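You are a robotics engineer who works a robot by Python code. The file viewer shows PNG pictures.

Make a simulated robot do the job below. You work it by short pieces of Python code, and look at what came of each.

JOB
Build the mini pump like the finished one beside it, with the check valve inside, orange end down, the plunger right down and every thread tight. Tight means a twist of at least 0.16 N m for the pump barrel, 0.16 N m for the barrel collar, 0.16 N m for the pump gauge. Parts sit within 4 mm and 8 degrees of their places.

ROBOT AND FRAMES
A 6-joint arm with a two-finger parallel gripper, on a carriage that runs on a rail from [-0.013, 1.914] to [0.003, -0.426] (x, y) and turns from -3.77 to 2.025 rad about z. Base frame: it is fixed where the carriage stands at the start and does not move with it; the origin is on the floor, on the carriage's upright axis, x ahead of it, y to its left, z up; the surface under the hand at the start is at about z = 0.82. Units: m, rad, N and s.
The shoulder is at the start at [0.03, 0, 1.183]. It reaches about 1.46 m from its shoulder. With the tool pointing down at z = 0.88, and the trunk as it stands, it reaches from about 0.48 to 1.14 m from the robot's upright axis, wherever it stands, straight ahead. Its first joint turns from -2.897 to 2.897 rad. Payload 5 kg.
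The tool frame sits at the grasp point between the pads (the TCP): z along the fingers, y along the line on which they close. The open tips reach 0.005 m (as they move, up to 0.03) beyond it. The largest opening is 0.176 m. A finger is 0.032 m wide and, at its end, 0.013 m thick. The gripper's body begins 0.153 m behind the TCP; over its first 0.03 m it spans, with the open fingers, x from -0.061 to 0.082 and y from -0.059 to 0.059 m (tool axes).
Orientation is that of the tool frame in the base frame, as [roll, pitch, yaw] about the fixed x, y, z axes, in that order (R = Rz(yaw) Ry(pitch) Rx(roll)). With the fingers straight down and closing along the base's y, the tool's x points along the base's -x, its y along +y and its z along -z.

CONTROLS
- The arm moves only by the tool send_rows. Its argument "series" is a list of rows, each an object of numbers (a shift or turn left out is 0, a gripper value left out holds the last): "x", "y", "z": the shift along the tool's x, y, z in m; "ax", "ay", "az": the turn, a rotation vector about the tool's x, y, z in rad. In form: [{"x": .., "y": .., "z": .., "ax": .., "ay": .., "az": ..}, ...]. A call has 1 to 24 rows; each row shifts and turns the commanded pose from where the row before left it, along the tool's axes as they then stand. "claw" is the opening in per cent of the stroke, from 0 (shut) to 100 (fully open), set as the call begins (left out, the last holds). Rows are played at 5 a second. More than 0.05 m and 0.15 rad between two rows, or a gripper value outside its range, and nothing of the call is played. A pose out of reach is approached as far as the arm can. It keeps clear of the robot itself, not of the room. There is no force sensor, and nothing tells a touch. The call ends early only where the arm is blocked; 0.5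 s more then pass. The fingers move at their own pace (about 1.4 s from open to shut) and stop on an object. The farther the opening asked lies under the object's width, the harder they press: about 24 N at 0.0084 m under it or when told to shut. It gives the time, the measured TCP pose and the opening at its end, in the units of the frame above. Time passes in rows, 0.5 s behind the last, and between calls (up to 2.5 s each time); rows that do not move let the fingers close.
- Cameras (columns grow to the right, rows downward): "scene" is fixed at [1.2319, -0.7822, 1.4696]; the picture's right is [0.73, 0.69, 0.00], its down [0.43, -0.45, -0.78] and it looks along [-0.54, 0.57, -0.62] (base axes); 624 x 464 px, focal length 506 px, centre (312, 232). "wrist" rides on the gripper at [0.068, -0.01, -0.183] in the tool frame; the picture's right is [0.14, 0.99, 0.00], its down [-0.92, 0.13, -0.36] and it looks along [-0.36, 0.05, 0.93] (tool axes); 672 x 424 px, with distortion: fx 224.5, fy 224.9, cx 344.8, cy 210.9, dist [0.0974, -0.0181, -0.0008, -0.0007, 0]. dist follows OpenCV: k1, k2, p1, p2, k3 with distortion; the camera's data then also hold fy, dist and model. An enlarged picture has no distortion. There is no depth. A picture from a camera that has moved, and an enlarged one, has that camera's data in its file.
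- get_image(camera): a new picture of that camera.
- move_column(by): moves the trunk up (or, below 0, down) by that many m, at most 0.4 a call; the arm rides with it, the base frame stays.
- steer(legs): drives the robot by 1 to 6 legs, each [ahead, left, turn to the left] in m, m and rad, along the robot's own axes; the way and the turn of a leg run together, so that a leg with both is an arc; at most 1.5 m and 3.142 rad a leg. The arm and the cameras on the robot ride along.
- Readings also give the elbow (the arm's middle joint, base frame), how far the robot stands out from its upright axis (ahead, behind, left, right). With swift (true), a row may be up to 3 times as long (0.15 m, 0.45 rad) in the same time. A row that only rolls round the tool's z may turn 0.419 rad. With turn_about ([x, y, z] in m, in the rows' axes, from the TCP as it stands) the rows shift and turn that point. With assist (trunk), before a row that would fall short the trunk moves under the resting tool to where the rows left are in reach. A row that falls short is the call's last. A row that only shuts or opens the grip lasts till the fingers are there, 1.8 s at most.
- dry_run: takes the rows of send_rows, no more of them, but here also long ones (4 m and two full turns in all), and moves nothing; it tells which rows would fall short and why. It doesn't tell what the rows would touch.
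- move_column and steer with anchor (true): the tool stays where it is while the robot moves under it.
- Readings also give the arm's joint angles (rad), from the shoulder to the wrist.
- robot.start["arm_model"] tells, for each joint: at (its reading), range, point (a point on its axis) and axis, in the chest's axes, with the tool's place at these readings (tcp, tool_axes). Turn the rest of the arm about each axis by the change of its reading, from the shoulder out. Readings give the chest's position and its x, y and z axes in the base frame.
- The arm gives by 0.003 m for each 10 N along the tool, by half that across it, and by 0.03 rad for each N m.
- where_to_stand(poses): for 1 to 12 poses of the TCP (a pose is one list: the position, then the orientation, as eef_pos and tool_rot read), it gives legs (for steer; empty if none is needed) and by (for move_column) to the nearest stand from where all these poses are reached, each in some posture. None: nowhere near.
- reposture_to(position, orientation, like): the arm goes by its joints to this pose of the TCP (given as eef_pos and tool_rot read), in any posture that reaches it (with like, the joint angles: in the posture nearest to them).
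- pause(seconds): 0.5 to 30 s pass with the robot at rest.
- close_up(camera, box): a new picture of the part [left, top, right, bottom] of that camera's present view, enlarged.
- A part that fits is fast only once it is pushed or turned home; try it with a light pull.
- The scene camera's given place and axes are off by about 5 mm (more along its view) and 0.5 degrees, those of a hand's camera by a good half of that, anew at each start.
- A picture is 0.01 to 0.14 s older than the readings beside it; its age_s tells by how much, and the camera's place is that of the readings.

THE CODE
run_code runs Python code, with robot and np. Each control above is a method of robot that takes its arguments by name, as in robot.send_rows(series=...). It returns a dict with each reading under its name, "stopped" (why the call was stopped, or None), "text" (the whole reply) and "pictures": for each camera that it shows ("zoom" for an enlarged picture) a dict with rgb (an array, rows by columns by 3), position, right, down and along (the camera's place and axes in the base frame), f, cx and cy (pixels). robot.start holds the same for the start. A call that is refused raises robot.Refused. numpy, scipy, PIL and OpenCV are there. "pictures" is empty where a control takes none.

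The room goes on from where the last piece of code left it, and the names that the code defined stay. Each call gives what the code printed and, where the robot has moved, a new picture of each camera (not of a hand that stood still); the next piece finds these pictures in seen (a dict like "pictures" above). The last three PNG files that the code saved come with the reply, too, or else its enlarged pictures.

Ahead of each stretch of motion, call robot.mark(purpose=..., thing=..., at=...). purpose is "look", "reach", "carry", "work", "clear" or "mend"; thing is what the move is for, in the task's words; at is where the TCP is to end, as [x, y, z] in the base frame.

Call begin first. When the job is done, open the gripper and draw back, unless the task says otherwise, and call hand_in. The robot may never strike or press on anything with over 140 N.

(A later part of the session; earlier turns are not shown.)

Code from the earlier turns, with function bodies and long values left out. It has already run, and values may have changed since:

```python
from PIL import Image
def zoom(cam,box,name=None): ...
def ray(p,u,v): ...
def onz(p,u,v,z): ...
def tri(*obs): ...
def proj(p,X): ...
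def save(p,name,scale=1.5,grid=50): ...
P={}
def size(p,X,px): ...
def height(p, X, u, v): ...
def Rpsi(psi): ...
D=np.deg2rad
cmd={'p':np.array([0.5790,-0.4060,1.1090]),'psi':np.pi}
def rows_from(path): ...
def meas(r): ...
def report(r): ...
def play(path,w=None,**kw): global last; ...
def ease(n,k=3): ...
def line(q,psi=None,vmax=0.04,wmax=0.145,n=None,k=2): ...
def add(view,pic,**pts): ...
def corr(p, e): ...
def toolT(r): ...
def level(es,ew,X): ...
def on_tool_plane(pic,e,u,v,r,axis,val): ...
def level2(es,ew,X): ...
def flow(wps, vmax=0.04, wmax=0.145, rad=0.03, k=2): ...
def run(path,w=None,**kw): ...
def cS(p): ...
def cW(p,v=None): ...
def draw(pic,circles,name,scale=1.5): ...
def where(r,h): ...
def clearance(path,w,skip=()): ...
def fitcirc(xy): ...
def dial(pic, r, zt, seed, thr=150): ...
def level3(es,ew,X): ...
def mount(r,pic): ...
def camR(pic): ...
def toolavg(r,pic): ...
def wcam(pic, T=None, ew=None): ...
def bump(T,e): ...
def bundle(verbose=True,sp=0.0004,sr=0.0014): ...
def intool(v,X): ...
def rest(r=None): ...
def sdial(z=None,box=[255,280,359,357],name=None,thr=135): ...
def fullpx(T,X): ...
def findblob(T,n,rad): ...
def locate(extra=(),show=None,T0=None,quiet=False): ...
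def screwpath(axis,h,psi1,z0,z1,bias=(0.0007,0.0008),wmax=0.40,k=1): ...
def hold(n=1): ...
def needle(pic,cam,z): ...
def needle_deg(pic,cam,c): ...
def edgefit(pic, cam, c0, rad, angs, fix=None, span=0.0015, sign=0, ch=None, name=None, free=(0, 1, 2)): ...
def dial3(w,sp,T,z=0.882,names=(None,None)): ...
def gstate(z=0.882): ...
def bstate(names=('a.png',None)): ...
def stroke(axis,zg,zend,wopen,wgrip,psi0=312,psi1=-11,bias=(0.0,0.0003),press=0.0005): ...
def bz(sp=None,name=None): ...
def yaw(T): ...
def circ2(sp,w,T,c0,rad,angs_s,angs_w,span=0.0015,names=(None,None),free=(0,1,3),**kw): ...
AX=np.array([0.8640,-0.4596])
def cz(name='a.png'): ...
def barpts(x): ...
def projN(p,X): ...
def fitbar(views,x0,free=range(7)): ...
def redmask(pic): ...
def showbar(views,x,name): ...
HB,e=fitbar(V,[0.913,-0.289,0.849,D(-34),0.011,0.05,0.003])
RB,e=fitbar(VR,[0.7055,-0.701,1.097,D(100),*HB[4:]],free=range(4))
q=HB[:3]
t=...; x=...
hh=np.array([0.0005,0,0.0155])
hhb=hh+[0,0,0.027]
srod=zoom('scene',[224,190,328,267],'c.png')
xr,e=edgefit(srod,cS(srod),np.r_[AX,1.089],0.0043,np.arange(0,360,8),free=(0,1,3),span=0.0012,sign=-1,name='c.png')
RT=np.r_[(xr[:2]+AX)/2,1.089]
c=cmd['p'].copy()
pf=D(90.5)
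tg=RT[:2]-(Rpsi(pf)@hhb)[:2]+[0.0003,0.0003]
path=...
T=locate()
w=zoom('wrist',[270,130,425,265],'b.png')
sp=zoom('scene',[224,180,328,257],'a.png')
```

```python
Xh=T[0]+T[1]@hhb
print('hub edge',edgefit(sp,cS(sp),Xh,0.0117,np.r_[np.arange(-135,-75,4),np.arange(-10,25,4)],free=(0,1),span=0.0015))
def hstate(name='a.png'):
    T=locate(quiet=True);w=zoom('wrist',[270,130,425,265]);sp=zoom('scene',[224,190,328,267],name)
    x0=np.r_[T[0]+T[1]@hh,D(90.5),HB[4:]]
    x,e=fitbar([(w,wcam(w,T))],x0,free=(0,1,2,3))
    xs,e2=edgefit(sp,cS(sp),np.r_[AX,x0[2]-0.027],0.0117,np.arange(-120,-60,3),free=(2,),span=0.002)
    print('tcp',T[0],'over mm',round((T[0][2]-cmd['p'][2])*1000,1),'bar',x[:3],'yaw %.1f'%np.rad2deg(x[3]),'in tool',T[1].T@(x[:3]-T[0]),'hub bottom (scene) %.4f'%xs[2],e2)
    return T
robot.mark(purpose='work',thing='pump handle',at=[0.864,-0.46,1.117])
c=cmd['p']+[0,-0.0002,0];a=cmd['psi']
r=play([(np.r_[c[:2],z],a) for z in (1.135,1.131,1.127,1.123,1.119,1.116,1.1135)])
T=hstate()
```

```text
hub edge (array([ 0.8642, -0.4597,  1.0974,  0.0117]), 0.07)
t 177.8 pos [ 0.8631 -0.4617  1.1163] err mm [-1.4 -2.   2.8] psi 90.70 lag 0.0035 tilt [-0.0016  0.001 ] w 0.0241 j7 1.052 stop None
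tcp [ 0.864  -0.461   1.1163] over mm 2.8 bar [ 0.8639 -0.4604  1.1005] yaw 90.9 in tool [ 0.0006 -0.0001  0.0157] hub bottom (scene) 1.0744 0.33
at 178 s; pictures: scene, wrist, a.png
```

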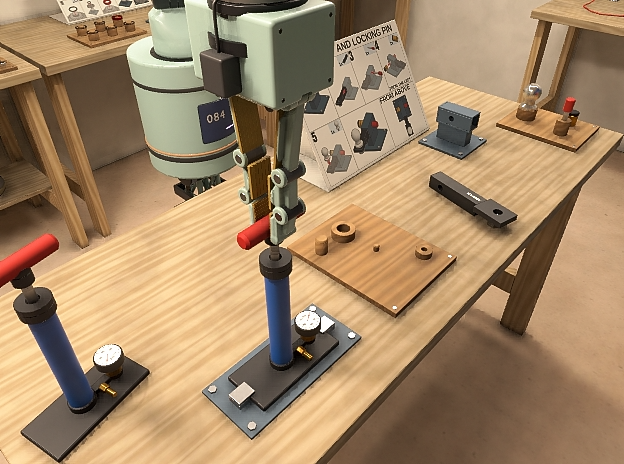

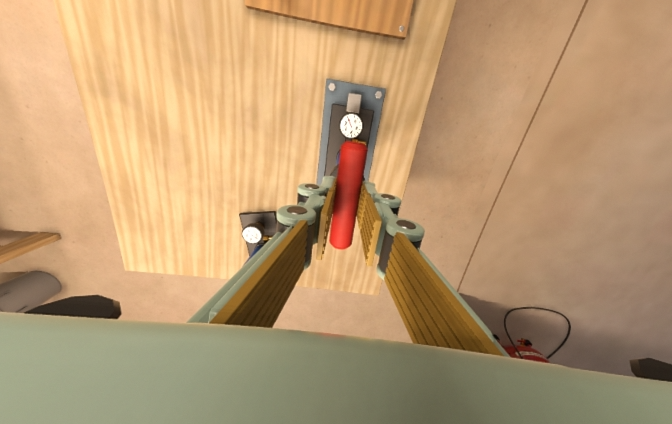

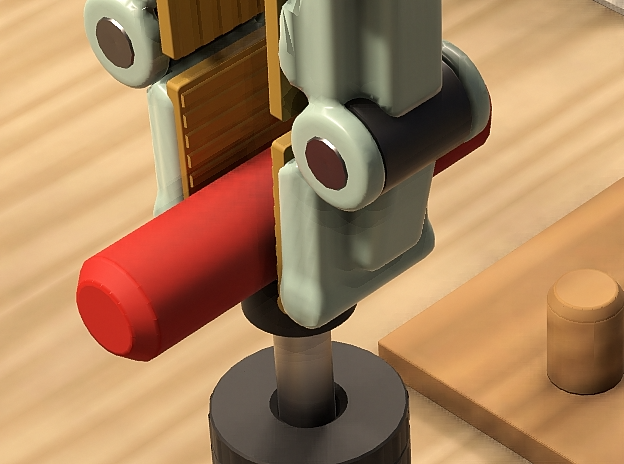

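```python
c=cmd['p']+[0,0.0004,0];a=cmd['psi']
r=play([(np.r_[c[:2],z],a) for z in (1.111,1.1085)])
T=hstate('a.png')
r=play([(np.r_[c[:2],z],a) for z in (1.115,1.123,1.131,1.138)])
T=hstate('b.png')
```

```text
t 178.6 pos [ 0.8637 -0.459   1.1159] err mm [-0.8  0.3  7.4] psi 90.76 lag 0.0045 tilt [-0.0006 -0.003 ] w 0.0241 j7 1.056 stop None
tcp [ 0.8644 -0.4594  1.1167] over mm 8.2 bar [ 0.8643 -0.4589  1.101 ] yaw 90.9 in tool [ 0.0005 -0.0001  0.0157] hub bottom (scene) 1.0750 0.14
t 179.8 pos [ 0.8643 -0.4604  1.1381] err mm [-0.2 -1.1  0.1] psi 90.76 lag 0.0045 tilt [0.0006 0.    ] w 0.0241 j7 1.054 stop None
tcp [ 0.8646 -0.4601  1.1382] over mm 0.2 bar [ 0.8645 -0.4595  1.1224] yaw 90.9 in tool [ 0.0006 -0.0001  0.0158] hub bottom (scene) 1.0966 0.07
at 180 s; pictures: scene, wrist, a.png, b.png
```

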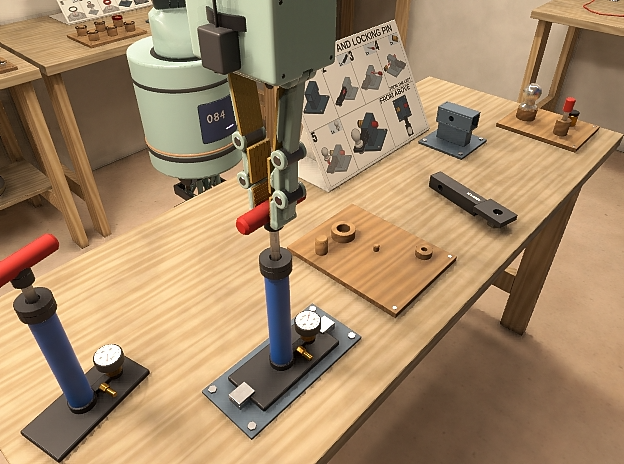

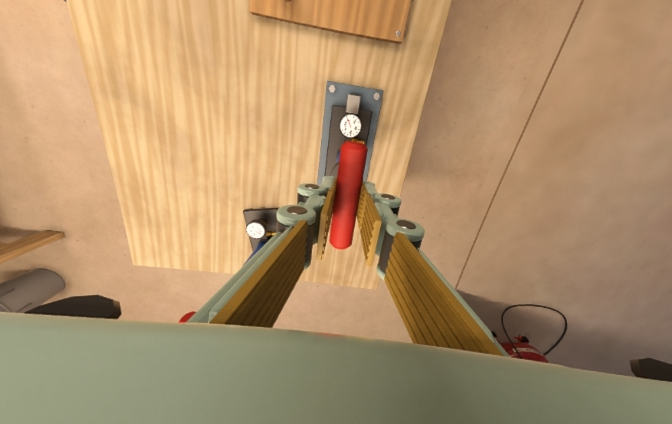

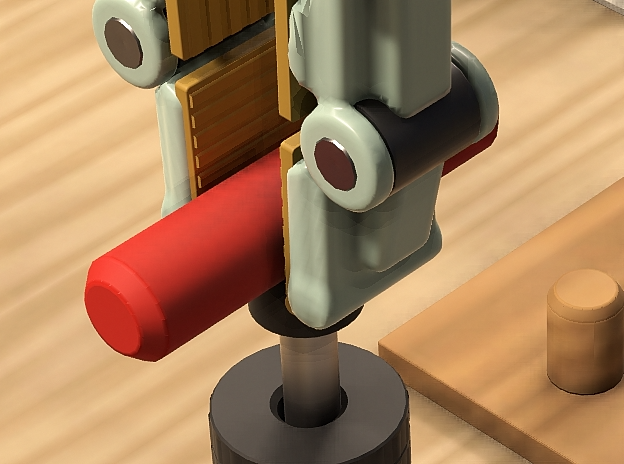

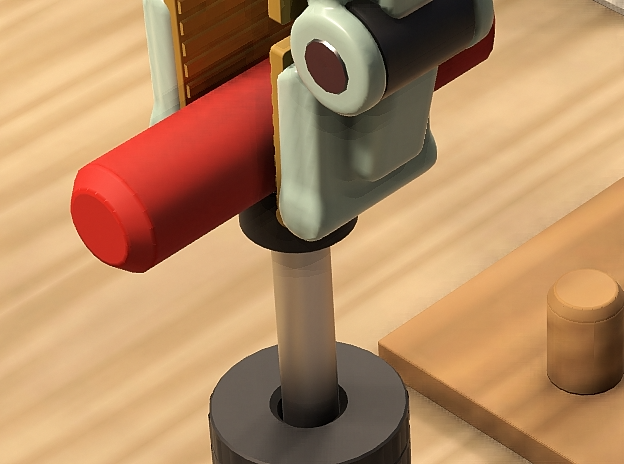

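```python
robot.mark(purpose='work',thing='plunger',at=[0.864,-0.46,1.116])
r=play([(np.r_[c[:2],z],a) for z in (1.131,1.123,1.117,1.1125)])
T=hstate('a.png')
robot.mark(purpose='clear',thing='pump handle',at=[0.80,-0.40,1.25])
r=play(hold(),w=0.06)
r=run(flow([([c[0],c[1],1.20],a),([0.80,-0.40,1.25],a)],rad=0.035,vmax=0.035))
T=locate()
s1=zoom('scene',[215,195,335,290],'b.png');s2=zoom('scene',[232,298,336,375],'c.png')
```

```text
t 180.8 pos [ 0.8645 -0.4582  1.1156] err mm [0.  1.1 3.1] psi 90.70 lag 0.0035 tilt [-0.0005 -0.005 ] w 0.0241 j7 1.058 stop None
tcp [ 0.8646 -0.4588  1.1163] over mm 3.8 bar [ 0.8645 -0.4583  1.1007] yaw 90.9 in tool [ 0.0006 -0.0001  0.0156] hub bottom (scene) 1.0756 0.18
t 181.8 pos [ 0.8639 -0.4593  1.1133] err mm [-0.6 -0.   0.8] psi 90.70 lag 0.0035 tilt [-0.0005 -0.005 ] w 0.0596 j7 1.058 stop None
t 183.8 pos [ 0.7994 -0.4015  1.2499] err mm [-0.6 -1.5 -0.1] psi 90.64 lag 0.0025 tilt [ 0.0056 -0.0029] w 0.0596 j7 1.079 stop None
located [ 0.8003 -0.4013  1.2502] tilt [ 0.0084 -0.0042] shift [ 1.3 -0.3  0.2 -0.7 -3.1  0. ] n 4 res [ 0.3  0.3  0.4  0.2  0.   0.3  0.2 -0.2]
at 184 s; pictures: scene, wrist, a.png, b.png, c.png
```

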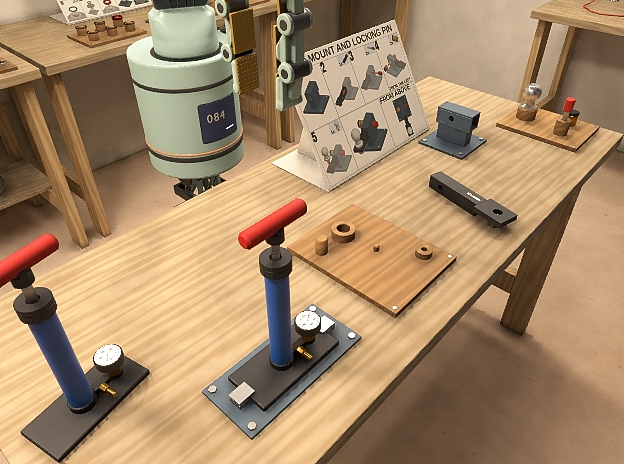

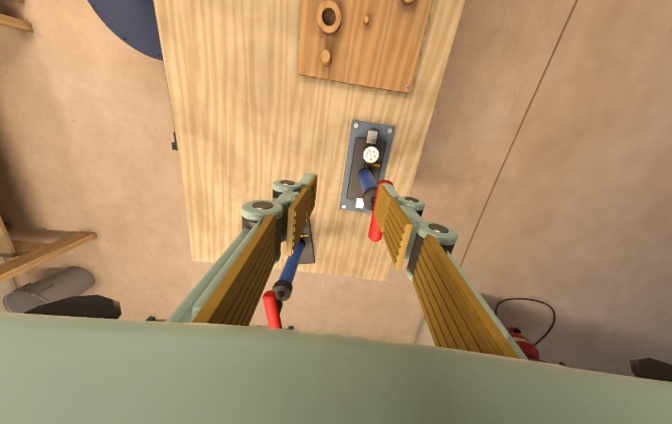

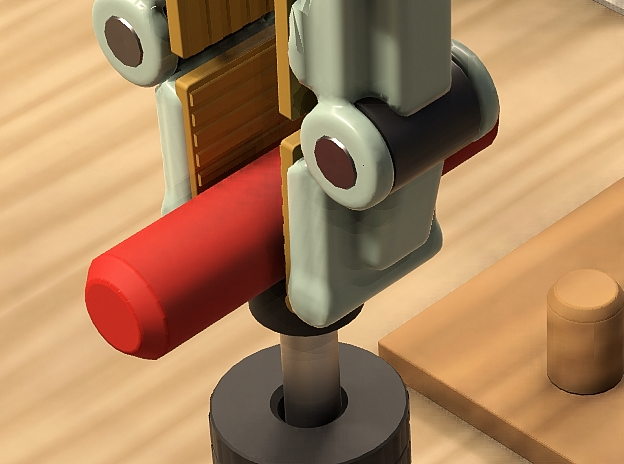

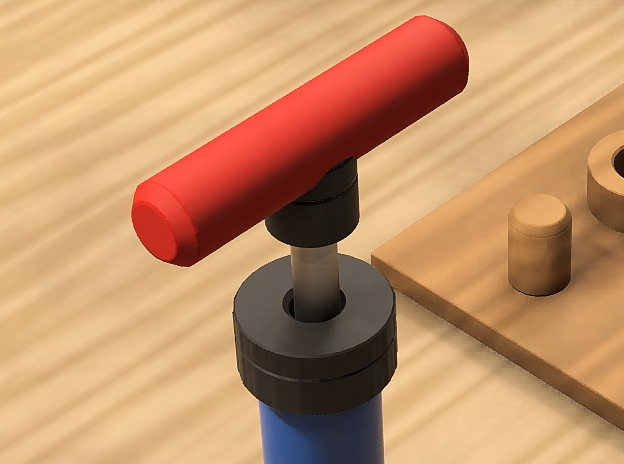

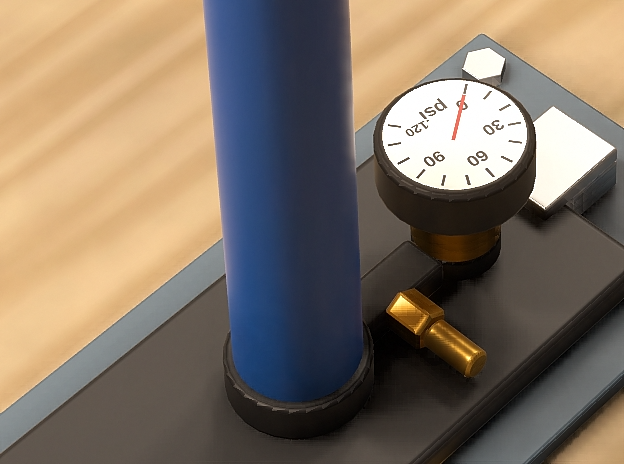

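```python
x,e=fitbar([(s1,cS(s1))],np.r_[AX,1.101,D(90.5),HB[4:]],free=(2,3));print('bar',x[:3],np.rad2deg(x[3]),e,'finished +6mm',RB[2]+0.006)
print('collar top',edgefit(s1,cS(s1),np.r_[AX,1.047],0.0208,np.r_[np.arange(-150,70,5),np.arange(185,215,5)],free=(2,),span=0.001),'finished +6mm',1.0406+0.006)
print('barrel foot',bz(s2))
print('dial',edgefit(s2,cS(s2),np.r_[P['port'][:2],0.881],0.01855,np.arange(0,360,6),sign=-1,free=(2,)),'finished +6mm',0.8749+0.006)
a0=robot.start['pictures']['scene']['rgb'].astype(int);a1=robot.get_image(camera='scene')['pictures']['scene']['rgb'].astype(int)
Image.fromarray(np.hstack([a1,np.clip(np.abs(a1-a0)*3,0,255)]).astype(np.uint8)).save('a.png')
```

```text
bar [ 0.864  -0.4596  1.1011] 90.9430974984163 0.6254176433910317 finished +6mm 1.101424722657489
collar top (array([ 0.864 , -0.4596,  1.0476,  0.0208]), 0.28) finished +6mm 1.0466
barrel foot (np.float64(848.883), 0.1)
dial (array([ 0.8636, -0.4015,  0.8809,  0.0186]), 0.11) finished +6mm 0.8809
at 184 s; pictures: a.png
```

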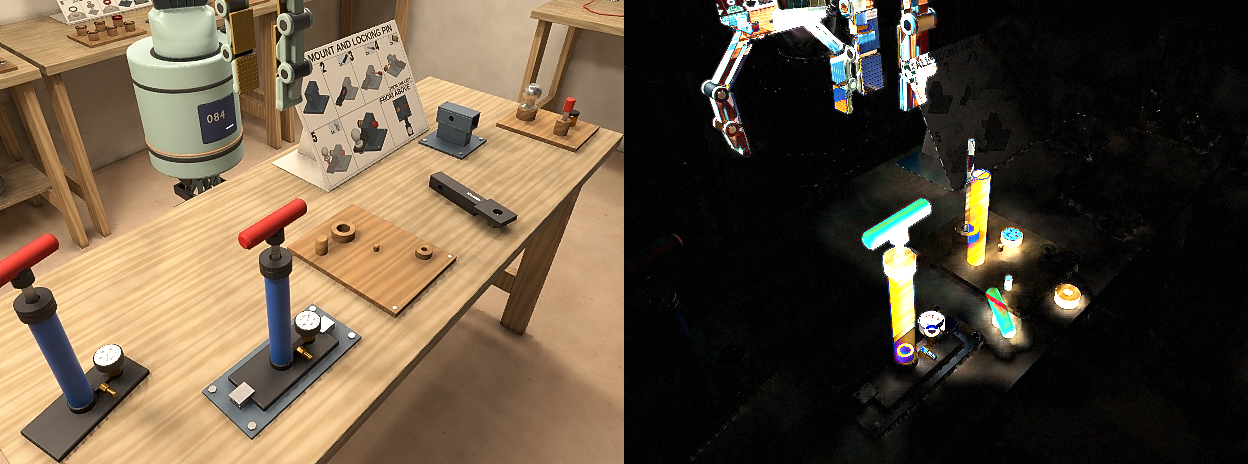

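Request:
hand_in()

```text
Handed in.
```

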